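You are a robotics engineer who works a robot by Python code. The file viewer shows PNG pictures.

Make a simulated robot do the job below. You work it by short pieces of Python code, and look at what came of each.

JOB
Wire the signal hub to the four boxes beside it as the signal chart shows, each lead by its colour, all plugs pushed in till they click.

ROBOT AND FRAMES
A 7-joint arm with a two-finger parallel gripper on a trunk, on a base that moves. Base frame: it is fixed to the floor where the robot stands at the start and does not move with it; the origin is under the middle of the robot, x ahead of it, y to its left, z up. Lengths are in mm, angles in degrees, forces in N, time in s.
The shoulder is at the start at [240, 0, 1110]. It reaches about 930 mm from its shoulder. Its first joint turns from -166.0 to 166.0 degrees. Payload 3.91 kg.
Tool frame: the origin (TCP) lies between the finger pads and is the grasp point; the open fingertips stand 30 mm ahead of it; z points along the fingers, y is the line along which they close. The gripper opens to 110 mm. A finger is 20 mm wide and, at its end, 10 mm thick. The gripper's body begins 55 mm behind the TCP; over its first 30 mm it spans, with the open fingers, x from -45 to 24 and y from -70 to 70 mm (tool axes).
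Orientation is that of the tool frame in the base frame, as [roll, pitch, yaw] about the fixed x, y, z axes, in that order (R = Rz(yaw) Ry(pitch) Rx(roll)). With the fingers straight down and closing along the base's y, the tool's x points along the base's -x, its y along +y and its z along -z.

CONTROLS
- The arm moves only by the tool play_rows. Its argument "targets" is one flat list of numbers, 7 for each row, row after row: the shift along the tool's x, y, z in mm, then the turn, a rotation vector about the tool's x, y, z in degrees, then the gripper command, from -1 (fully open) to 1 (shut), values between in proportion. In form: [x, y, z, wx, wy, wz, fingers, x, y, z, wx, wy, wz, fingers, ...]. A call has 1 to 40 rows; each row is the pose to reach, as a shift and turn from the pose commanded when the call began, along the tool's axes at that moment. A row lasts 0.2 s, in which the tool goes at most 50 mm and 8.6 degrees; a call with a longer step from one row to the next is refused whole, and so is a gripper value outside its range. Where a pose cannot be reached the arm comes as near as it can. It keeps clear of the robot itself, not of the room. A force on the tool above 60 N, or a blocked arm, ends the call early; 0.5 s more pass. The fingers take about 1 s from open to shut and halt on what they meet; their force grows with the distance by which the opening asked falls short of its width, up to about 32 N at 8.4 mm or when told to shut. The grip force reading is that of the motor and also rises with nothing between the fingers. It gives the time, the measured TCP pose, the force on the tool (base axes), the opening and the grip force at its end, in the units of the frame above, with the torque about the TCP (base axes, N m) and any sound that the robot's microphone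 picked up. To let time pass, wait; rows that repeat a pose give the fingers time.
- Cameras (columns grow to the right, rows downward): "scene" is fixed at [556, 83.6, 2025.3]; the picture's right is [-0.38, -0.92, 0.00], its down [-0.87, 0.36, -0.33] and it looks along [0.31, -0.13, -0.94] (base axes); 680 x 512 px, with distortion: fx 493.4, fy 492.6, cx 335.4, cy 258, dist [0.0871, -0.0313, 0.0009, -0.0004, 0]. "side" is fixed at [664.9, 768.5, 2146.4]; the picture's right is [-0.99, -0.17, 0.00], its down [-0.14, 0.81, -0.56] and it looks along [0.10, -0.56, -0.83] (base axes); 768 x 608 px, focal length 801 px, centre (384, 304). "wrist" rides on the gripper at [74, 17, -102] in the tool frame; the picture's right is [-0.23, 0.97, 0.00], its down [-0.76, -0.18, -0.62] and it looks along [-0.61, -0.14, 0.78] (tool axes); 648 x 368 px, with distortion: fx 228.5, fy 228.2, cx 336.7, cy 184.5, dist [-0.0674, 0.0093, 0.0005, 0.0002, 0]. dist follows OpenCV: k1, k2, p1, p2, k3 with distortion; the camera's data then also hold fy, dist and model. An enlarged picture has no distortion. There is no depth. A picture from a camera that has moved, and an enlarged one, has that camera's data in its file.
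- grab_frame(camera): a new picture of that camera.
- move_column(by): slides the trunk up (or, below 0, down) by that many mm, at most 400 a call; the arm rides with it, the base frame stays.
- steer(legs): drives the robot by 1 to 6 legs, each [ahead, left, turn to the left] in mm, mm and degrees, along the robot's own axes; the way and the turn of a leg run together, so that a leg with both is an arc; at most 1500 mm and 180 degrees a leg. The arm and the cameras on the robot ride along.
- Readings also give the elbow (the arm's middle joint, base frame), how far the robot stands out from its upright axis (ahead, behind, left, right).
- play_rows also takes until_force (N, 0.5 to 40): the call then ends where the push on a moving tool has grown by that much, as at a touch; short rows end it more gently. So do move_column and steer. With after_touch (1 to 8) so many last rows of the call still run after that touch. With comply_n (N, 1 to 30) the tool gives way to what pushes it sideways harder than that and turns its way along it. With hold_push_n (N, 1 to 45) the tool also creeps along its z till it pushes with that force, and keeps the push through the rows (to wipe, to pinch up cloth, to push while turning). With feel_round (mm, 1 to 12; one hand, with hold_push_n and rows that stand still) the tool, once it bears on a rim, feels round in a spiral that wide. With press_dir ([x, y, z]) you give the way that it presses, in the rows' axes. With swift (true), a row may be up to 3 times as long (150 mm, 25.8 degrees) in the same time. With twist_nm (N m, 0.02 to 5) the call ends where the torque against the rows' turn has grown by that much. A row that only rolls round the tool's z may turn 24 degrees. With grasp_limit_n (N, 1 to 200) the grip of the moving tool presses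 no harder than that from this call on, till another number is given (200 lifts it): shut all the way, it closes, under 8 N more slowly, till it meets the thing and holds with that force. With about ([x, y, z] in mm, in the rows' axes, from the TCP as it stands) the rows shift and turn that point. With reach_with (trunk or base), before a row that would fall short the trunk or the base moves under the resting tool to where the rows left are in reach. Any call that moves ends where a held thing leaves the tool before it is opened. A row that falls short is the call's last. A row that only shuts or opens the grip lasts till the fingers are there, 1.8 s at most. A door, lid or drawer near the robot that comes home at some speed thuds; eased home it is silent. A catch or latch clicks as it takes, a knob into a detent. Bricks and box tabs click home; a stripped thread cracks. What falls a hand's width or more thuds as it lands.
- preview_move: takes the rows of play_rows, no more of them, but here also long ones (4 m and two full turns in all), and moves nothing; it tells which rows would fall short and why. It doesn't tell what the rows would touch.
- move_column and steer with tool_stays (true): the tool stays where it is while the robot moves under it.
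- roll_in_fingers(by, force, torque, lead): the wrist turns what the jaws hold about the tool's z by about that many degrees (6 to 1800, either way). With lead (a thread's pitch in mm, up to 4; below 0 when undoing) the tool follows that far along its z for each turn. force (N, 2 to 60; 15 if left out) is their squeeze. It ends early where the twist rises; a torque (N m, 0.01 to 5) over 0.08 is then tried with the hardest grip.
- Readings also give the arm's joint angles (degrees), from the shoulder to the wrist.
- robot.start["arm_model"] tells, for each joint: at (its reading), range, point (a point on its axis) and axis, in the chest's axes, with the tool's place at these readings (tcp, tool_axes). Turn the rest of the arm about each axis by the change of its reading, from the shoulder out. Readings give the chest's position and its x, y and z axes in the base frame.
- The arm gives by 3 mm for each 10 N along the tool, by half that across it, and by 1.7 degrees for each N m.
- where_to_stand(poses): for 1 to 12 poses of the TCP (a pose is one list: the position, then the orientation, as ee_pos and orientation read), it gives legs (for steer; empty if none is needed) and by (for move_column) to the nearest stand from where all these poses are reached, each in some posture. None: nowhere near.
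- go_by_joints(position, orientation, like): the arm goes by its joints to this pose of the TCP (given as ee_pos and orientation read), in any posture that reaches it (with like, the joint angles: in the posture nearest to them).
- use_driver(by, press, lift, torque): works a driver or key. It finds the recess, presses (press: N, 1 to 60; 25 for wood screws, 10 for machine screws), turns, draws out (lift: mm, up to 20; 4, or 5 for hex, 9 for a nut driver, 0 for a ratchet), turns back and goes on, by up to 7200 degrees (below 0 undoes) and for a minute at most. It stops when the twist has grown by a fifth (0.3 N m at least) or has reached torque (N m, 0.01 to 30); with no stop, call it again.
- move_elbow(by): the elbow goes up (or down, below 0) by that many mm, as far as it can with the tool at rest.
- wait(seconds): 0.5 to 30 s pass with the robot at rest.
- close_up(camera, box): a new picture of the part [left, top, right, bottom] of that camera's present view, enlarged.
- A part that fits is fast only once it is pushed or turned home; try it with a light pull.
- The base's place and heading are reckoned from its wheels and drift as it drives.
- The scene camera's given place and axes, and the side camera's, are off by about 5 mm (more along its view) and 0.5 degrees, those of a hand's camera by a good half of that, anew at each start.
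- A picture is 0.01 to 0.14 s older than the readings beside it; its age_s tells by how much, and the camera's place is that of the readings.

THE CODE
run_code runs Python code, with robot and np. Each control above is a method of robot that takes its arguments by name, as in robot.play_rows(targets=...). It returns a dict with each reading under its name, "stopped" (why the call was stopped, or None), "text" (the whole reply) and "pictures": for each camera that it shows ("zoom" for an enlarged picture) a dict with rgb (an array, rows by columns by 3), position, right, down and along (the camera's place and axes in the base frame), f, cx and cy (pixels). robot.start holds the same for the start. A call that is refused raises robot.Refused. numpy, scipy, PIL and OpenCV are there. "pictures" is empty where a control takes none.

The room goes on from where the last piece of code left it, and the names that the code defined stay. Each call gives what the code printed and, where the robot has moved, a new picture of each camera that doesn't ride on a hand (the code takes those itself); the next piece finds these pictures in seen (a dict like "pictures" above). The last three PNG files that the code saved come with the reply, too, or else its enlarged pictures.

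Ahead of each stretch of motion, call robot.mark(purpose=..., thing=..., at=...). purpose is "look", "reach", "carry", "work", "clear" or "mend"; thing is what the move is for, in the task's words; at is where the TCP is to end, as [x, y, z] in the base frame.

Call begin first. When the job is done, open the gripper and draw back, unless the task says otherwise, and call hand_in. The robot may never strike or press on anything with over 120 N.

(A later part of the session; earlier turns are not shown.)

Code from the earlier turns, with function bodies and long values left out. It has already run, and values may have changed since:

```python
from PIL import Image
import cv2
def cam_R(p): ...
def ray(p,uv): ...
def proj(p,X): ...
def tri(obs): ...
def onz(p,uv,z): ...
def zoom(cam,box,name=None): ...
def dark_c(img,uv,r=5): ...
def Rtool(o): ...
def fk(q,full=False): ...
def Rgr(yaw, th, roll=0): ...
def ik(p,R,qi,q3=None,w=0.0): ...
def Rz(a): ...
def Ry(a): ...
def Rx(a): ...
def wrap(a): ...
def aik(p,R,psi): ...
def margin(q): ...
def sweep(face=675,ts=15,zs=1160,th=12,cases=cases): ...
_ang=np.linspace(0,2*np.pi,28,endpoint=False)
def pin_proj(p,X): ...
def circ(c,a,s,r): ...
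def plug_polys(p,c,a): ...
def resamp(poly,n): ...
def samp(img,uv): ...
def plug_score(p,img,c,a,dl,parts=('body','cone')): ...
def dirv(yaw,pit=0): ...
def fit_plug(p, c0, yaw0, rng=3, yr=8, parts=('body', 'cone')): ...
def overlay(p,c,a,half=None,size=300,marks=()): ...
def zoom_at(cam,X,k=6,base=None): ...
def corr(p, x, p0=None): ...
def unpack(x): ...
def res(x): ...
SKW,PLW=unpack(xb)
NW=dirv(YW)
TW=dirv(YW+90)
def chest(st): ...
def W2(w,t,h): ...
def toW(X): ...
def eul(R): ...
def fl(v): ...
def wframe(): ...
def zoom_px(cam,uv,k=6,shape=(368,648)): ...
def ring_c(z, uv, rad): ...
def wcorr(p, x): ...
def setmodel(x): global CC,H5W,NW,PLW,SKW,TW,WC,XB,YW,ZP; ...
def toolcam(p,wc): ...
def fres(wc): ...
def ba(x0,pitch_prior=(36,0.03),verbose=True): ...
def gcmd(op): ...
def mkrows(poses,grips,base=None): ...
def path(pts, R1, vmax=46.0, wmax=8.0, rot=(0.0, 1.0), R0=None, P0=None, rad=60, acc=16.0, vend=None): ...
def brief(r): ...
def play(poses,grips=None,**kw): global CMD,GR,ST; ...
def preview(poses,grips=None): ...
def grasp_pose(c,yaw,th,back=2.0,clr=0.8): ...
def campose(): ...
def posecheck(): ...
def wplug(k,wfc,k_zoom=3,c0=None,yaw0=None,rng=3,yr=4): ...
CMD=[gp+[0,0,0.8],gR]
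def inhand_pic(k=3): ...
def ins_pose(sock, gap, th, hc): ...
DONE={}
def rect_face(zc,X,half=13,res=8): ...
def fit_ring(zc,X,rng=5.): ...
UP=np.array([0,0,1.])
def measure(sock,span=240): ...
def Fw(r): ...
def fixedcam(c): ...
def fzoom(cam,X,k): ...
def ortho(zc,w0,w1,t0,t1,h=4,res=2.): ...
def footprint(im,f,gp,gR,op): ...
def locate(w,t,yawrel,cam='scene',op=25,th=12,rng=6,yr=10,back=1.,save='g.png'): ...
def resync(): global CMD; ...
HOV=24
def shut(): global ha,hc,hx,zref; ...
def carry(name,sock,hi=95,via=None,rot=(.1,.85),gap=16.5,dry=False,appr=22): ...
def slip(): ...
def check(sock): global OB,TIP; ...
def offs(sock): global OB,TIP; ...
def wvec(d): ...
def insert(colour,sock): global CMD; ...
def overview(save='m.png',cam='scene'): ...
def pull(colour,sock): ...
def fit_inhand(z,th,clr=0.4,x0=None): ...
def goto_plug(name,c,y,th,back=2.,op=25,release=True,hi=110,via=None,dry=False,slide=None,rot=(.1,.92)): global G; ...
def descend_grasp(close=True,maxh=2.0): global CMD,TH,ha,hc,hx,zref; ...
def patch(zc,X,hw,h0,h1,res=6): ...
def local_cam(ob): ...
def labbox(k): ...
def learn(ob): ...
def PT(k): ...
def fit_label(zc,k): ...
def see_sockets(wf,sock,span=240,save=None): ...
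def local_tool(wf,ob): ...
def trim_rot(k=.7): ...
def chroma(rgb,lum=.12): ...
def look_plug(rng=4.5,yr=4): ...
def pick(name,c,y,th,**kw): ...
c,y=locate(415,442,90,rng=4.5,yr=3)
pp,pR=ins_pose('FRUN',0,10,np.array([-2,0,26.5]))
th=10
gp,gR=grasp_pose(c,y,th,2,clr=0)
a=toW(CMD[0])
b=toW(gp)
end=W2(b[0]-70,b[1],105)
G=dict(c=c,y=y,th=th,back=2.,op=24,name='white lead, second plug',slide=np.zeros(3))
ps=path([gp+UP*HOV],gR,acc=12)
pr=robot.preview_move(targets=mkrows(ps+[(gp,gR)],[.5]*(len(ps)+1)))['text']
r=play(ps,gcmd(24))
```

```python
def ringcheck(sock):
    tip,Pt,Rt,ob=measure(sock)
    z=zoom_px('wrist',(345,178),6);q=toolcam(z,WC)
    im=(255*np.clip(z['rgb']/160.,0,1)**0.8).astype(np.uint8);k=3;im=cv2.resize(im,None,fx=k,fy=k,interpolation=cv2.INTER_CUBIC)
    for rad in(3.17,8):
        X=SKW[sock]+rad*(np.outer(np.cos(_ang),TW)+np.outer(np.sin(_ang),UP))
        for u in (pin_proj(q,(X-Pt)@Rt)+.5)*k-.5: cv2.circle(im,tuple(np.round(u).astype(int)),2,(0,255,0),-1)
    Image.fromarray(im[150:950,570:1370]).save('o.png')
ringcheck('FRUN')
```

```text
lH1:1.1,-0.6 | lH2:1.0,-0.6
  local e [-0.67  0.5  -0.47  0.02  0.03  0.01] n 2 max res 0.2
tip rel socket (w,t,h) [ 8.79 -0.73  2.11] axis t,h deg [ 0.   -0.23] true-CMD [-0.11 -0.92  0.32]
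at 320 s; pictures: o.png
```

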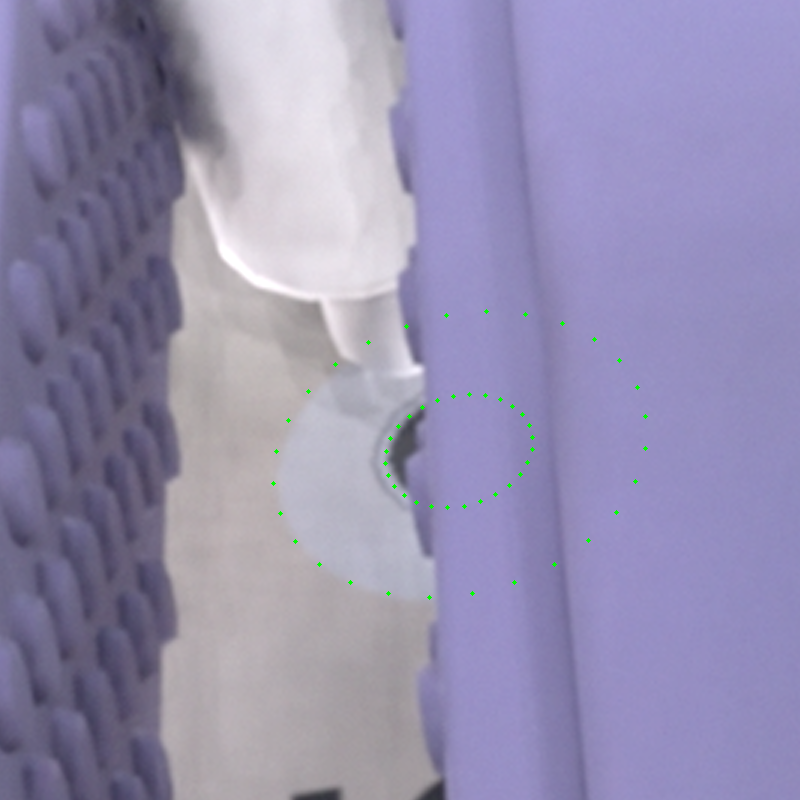

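```python
VERB=False
offs('FRUN');print(insert('white','FRUN'));ringcheck('FRUN');print(DONE)
```

```text
local e [-0.67  0.5  -0.47  0.02  0.03  0.01] n 2 max res 0.2
tip rel socket (w,t,h) [ 8.79 -0.73  2.11] axis t,h deg [ 0.   -0.23] true-CMD [-0.11 -0.92  0.32]
t 320.5 stop None W [ 30.2 279.8  65. ] F [-0.6, 0.2, 0.1] M [0.01, 0.0, -0.02] open 10.5 ff 32.2 q [-58, 84, 84, 68, -81, -84, -9] trunk 46.0
   > joints allow a turn about the tool's z of: [180.0, -160.0]
  local e [ 0.09  0.18  0.02  0.01 -0.    0.01] n 2 max res 0.0
tip rel socket (w,t,h) [ 1.37 -0.19  0.07] axis t,h deg [ 0.   -0.12] true-CMD [-1.09 -1.43 -0.57]
at mouth [ 1.37 -0.49 -0.83]
t 322.7 stop None W [ 20.7 279.1  65. ] F [-13.3, 3.3, 0.0] M [0.03, 0.29, -0.04] open 10.5 ff 32.2 q [-56, 85, 83, 63, -81, -85, -7] trunk 41.0
   > joints allow a turn about the tool's z of: [180.0, -170.0]
   > heard: snap
  local e [-1.22 -0.22 -0.63 -0.    0.04 -0.01] n 2 max res 0.3
tip rel socket (w,t,h) [-7.95  1.34  1.69] axis t,h deg [ 0.01 -0.85] true-CMD [ 3.23 -0.26  0.75]
pushed [-7.95  1.04  0.79] [-13.68  -0.75   0.  ] snap True
t 324.6 stop stopped in row 7: the force on the tool changed by as much as was asked; the commanded pose now lies on the row's line, as far along as the tool got W [ 21.  279.   64.7] F [0.6, -0.5, -1.0] M [0.01, -0.06, 0.0] open 10.5 ff 32.6 q [-56, 84, 83, 65, -81, -84, -8] trunk 41.0
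   > joints allow a turn about the tool's z of: [180.0, -170.0]
   > stopped in row 7: the force on the tool changed by as much as was asked; the commanded pose now lies on the row's line, as far along as the tool got
  local e [-0.29 -0.61 -0.11 -0.02  0.01 -0.02] n 2 max res 0.1
tip rel socket (w,t,h) [-8.96 -0.06  0.88] axis t,h deg [-0.06 -0.11] true-CMD [-1.44 -0.54  0.99]
after pull [-8.96 -0.36 -0.02] [ 0.72 -0.3  -1.  ] held False
False
  local e [-0.29 -0.61 -0.11 -0.02  0.01 -0.02] n 2 max res 0.1
tip rel socket (w,t,h) [-8.96 -0.06  0.88] axis t,h deg [-0.06 -0.11] true-CMD [-0.44 -0.36  0.29]
{'H9': 'teal', 'DOK': 'teal', 'H3': 'red', 'H7': 'yellow', 'DF': 'yellow', 'LR': 'red', 'H1': 'green', 'H6': 'purple', 'JR': 'purple', 'JL': 'black', 'H8': 'black', 'LG': 'green', 'FRDY': 'orange', 'H2': 'orange', 'H4': 'blue', 'DS': 'blue', 'H5': 'white'}
at 325 s; pictures: scene, side, o.png
```

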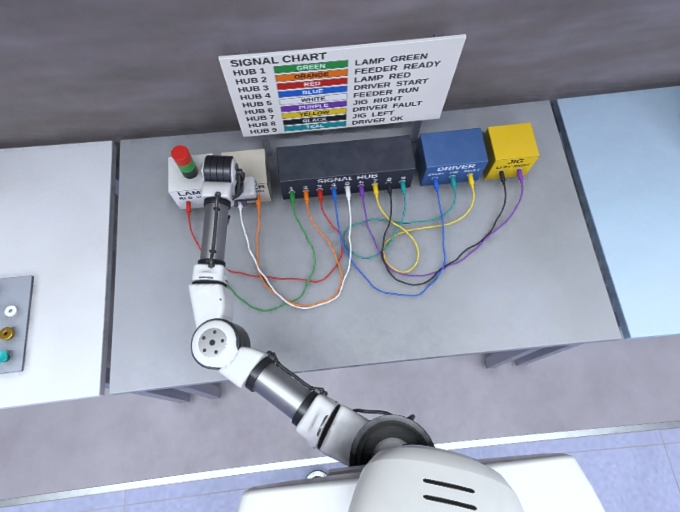

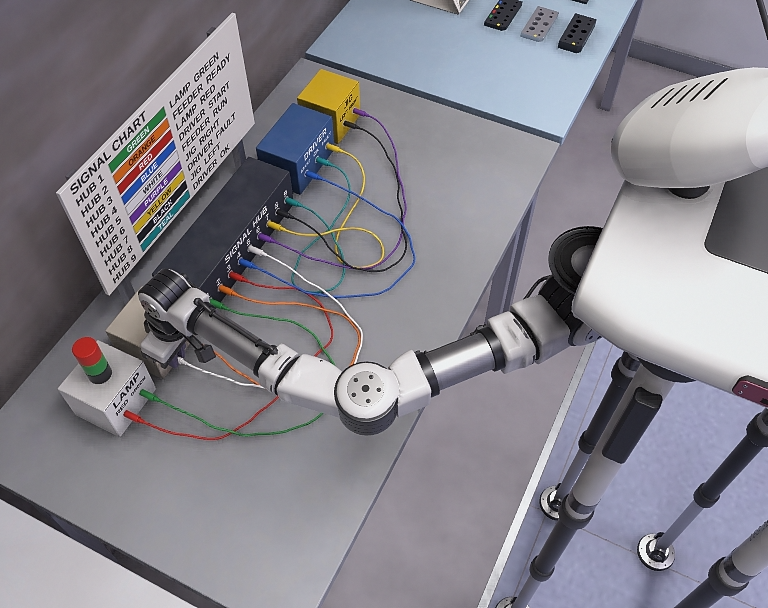

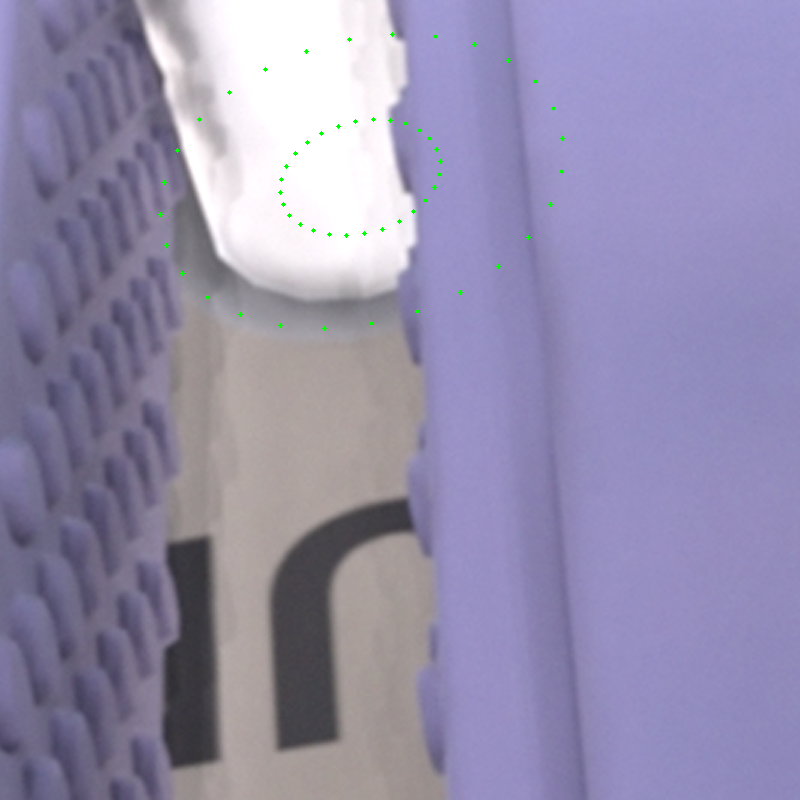

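```python
a=toW(CMD[0]);end=W2(300,400,200)
ps=path([W2(a[0]+10,a[1],135),end],CMD[1],rad=70)
pr=robot.preview_move(targets=mkrows(ps,[.5]*len(ps)))['text'];print(pr);assert 'every row is in reach' in pr
robot.mark(purpose='clear',thing='let go of the last plug and draw back',at=fl(end))
r=play([(CMD[0].copy(),CMD[1])],gcmd(24));assert r['opening']>18
r=play(ps,[gcmd(24)]*4+[-1.]*(len(ps)-4))
for n,cam,X,k in(('f1.png','scene',W2(20,300,40),4),('f2.png','scene',W2(20,0,40),4.3),('f3.png','scene',W2(20,-340,40),4.3)):
    Image.fromarray(fzoom(cam,X,k)['rgb']).save(n)
```

```text
every row is in reach
t 325.4 stop None W [ 20.6 281.   65.9] F [0.2, 0.2, 0.3] M [0.0, -0.03, -0.04] open 24.6 ff 0.0 q [-56, 84, 83, 64, -81, -84, -7] trunk 41.0
   > mean force: [-0.06, -0.57, -0.19]
   > joints allow a turn about the tool's z of: [180.0, -170.0]
t 328.1 stop None W [299.6 399.6 197.7] F [-0.1, 0.6, 0.3] M [0.01, -0.03, 0.0] open 109.9 ff 0.0 q [-100, 87, 70, 102, -91, -100, -1] trunk 41.0
   > joints allow a turn about the tool's z of: [170.0, -170.0]
at 328 s; pictures: scene, side, f1.png, f2.png, f3.png
```

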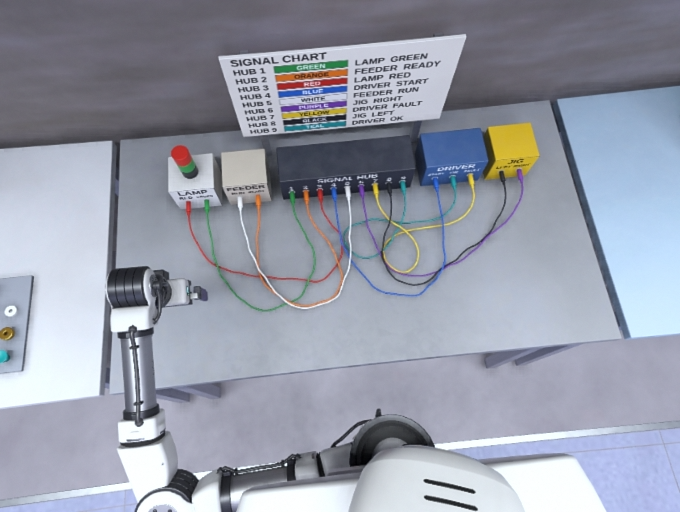

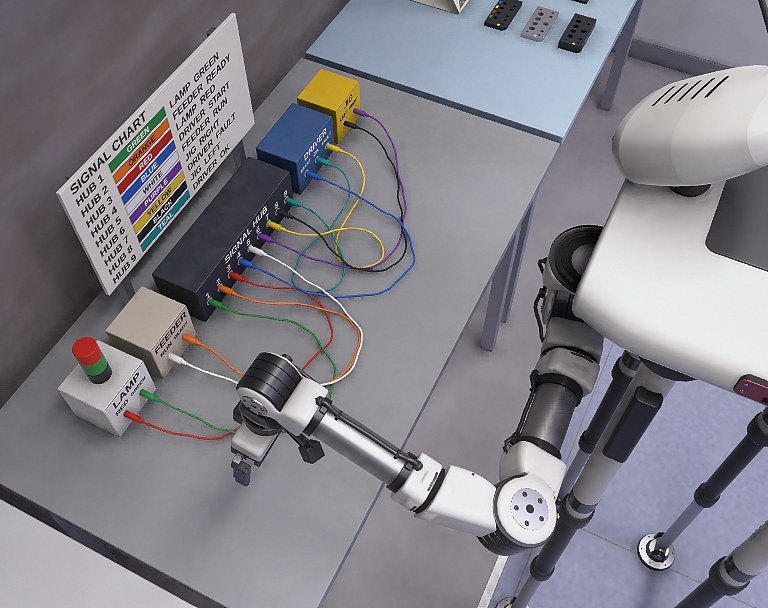

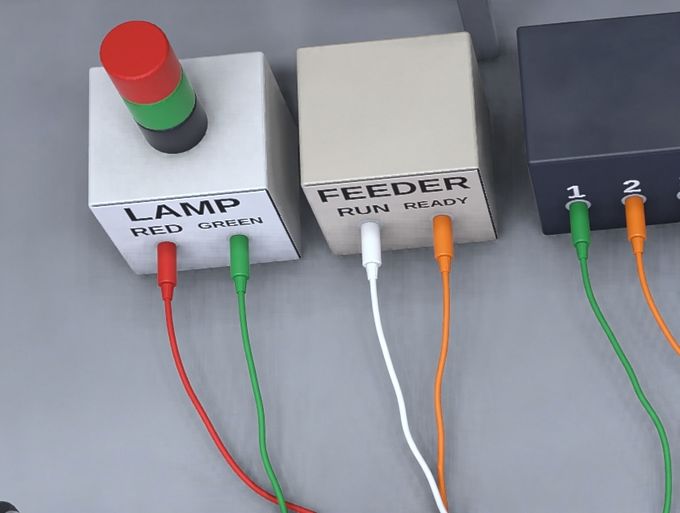

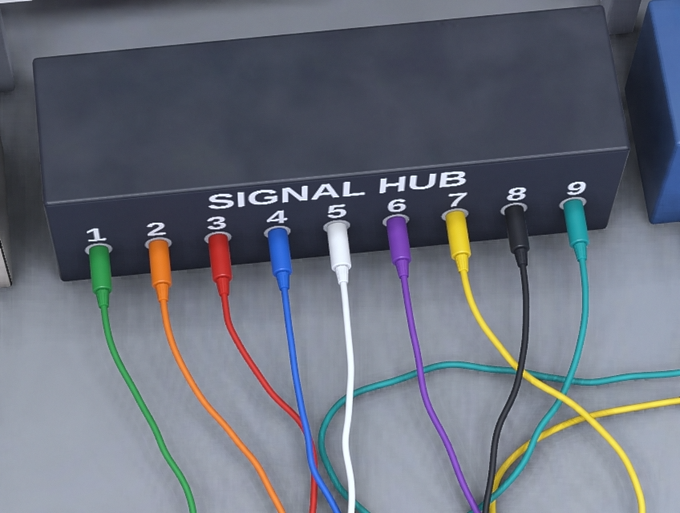

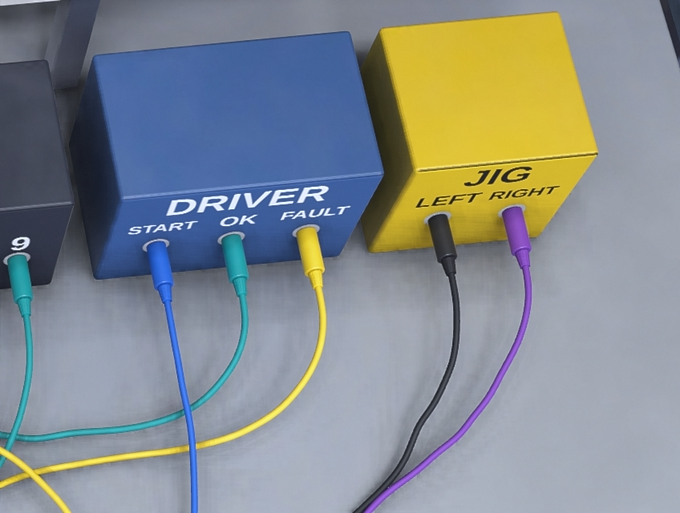

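```python
DONE['FRUN']='white';out={}
for k,X in SKW.items():
    zc=fzoom('side',X-NW*14,6);img=cv2.GaussianBlur(90*np.log(zc['rgb'].astype(np.float32)+12),(0,0),.9)
    ds=np.arange(-2,8,.1);sc_=[plug_score(zc,img,X-NW*(14+d),NW,1.) for d in ds];out[k]=round(float(ds[np.argmax(sc_)]),1)
print(out)
z=zoom('side',[45,5,270,300]);Image.fromarray(z['rgb']).rotate(-47,expand=True,resample=Image.BICUBIC).save('chart.png')
zoom('side',[100,230,330,440],'s1.png');zoom('side',[230,85,420,250],'s2.png')
```

```text
{'H1': -0.4, 'H2': -0.5, 'H3': -0.4, 'H4': -0.4, 'H5': -1.4, 'H6': -0.4, 'H7': -0.4, 'H8': -0.3, 'H9': -0.4, 'LR': -0.3, 'LG': -0.3, 'FRUN': 0.3, 'FRDY': -0.3, 'DS': -0.4, 'DOK': -0.2, 'DF': 0.0, 'JL': 0.0, 'JR': -0.4}
at 328 s; pictures: chart.png, s1.png, s2.png
```

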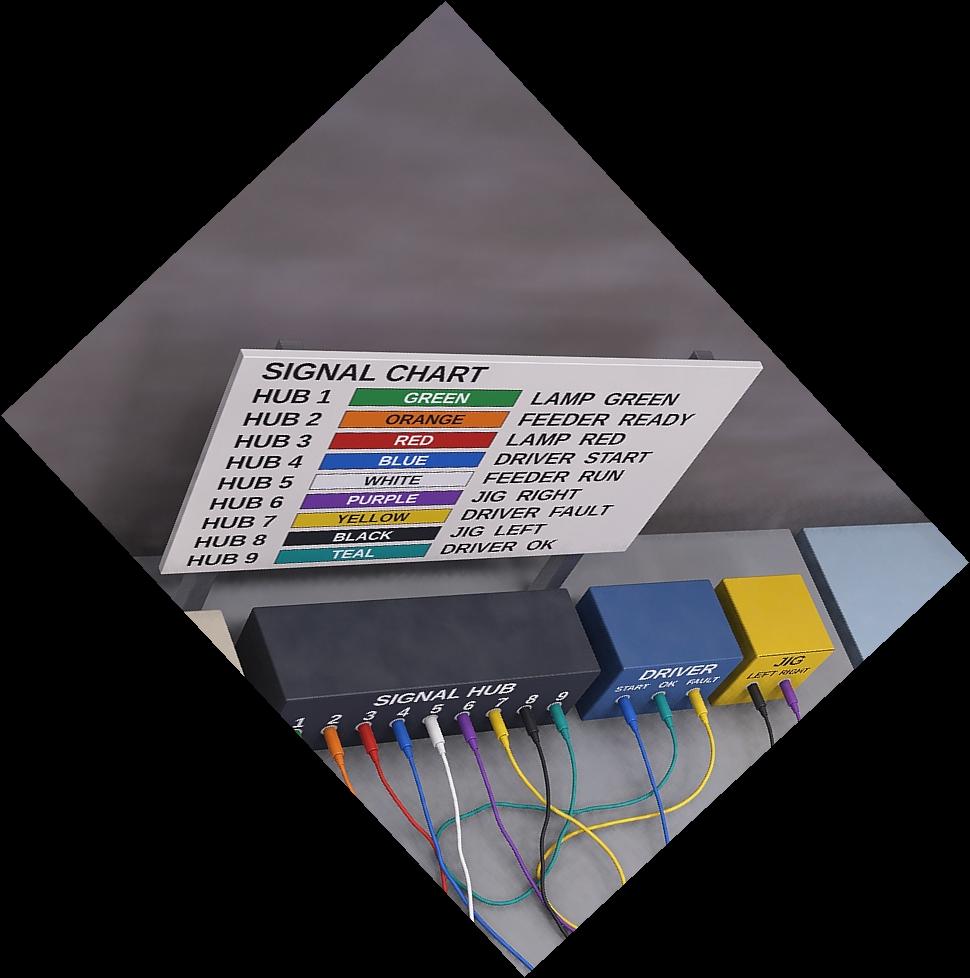

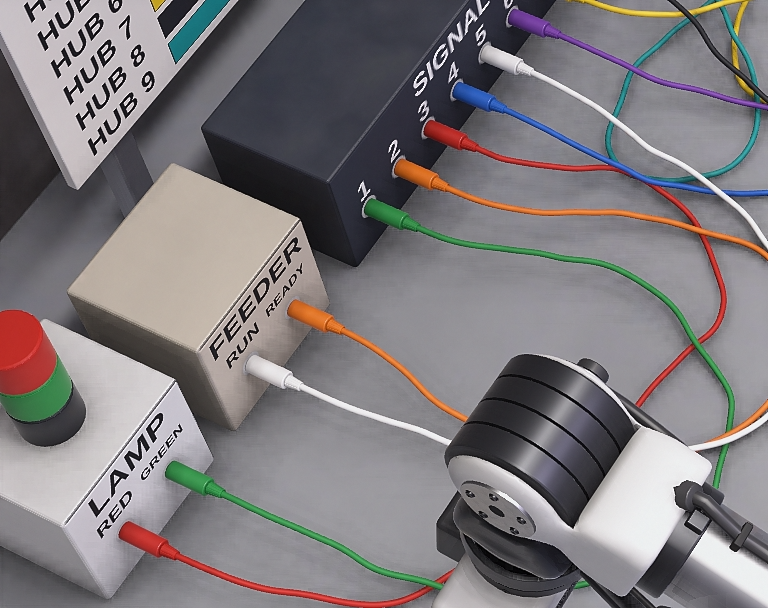

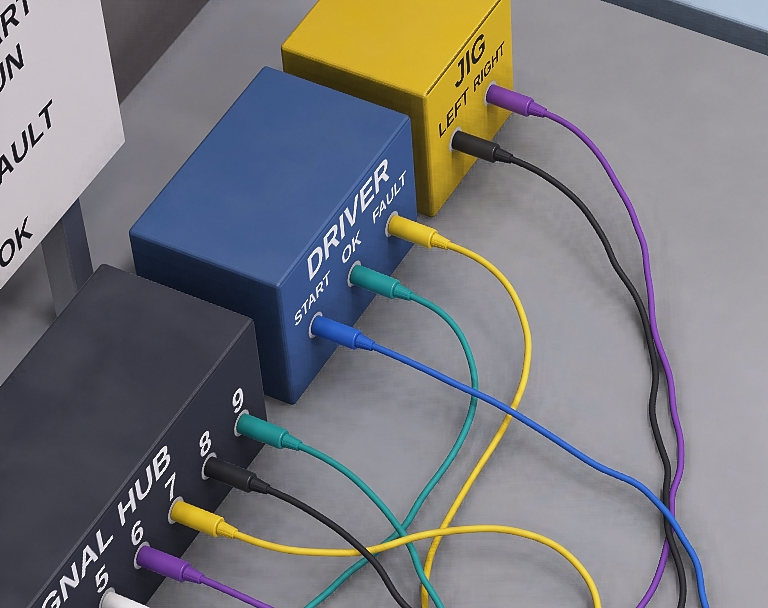

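Request:
hand_in()

```text
Handed in.
```

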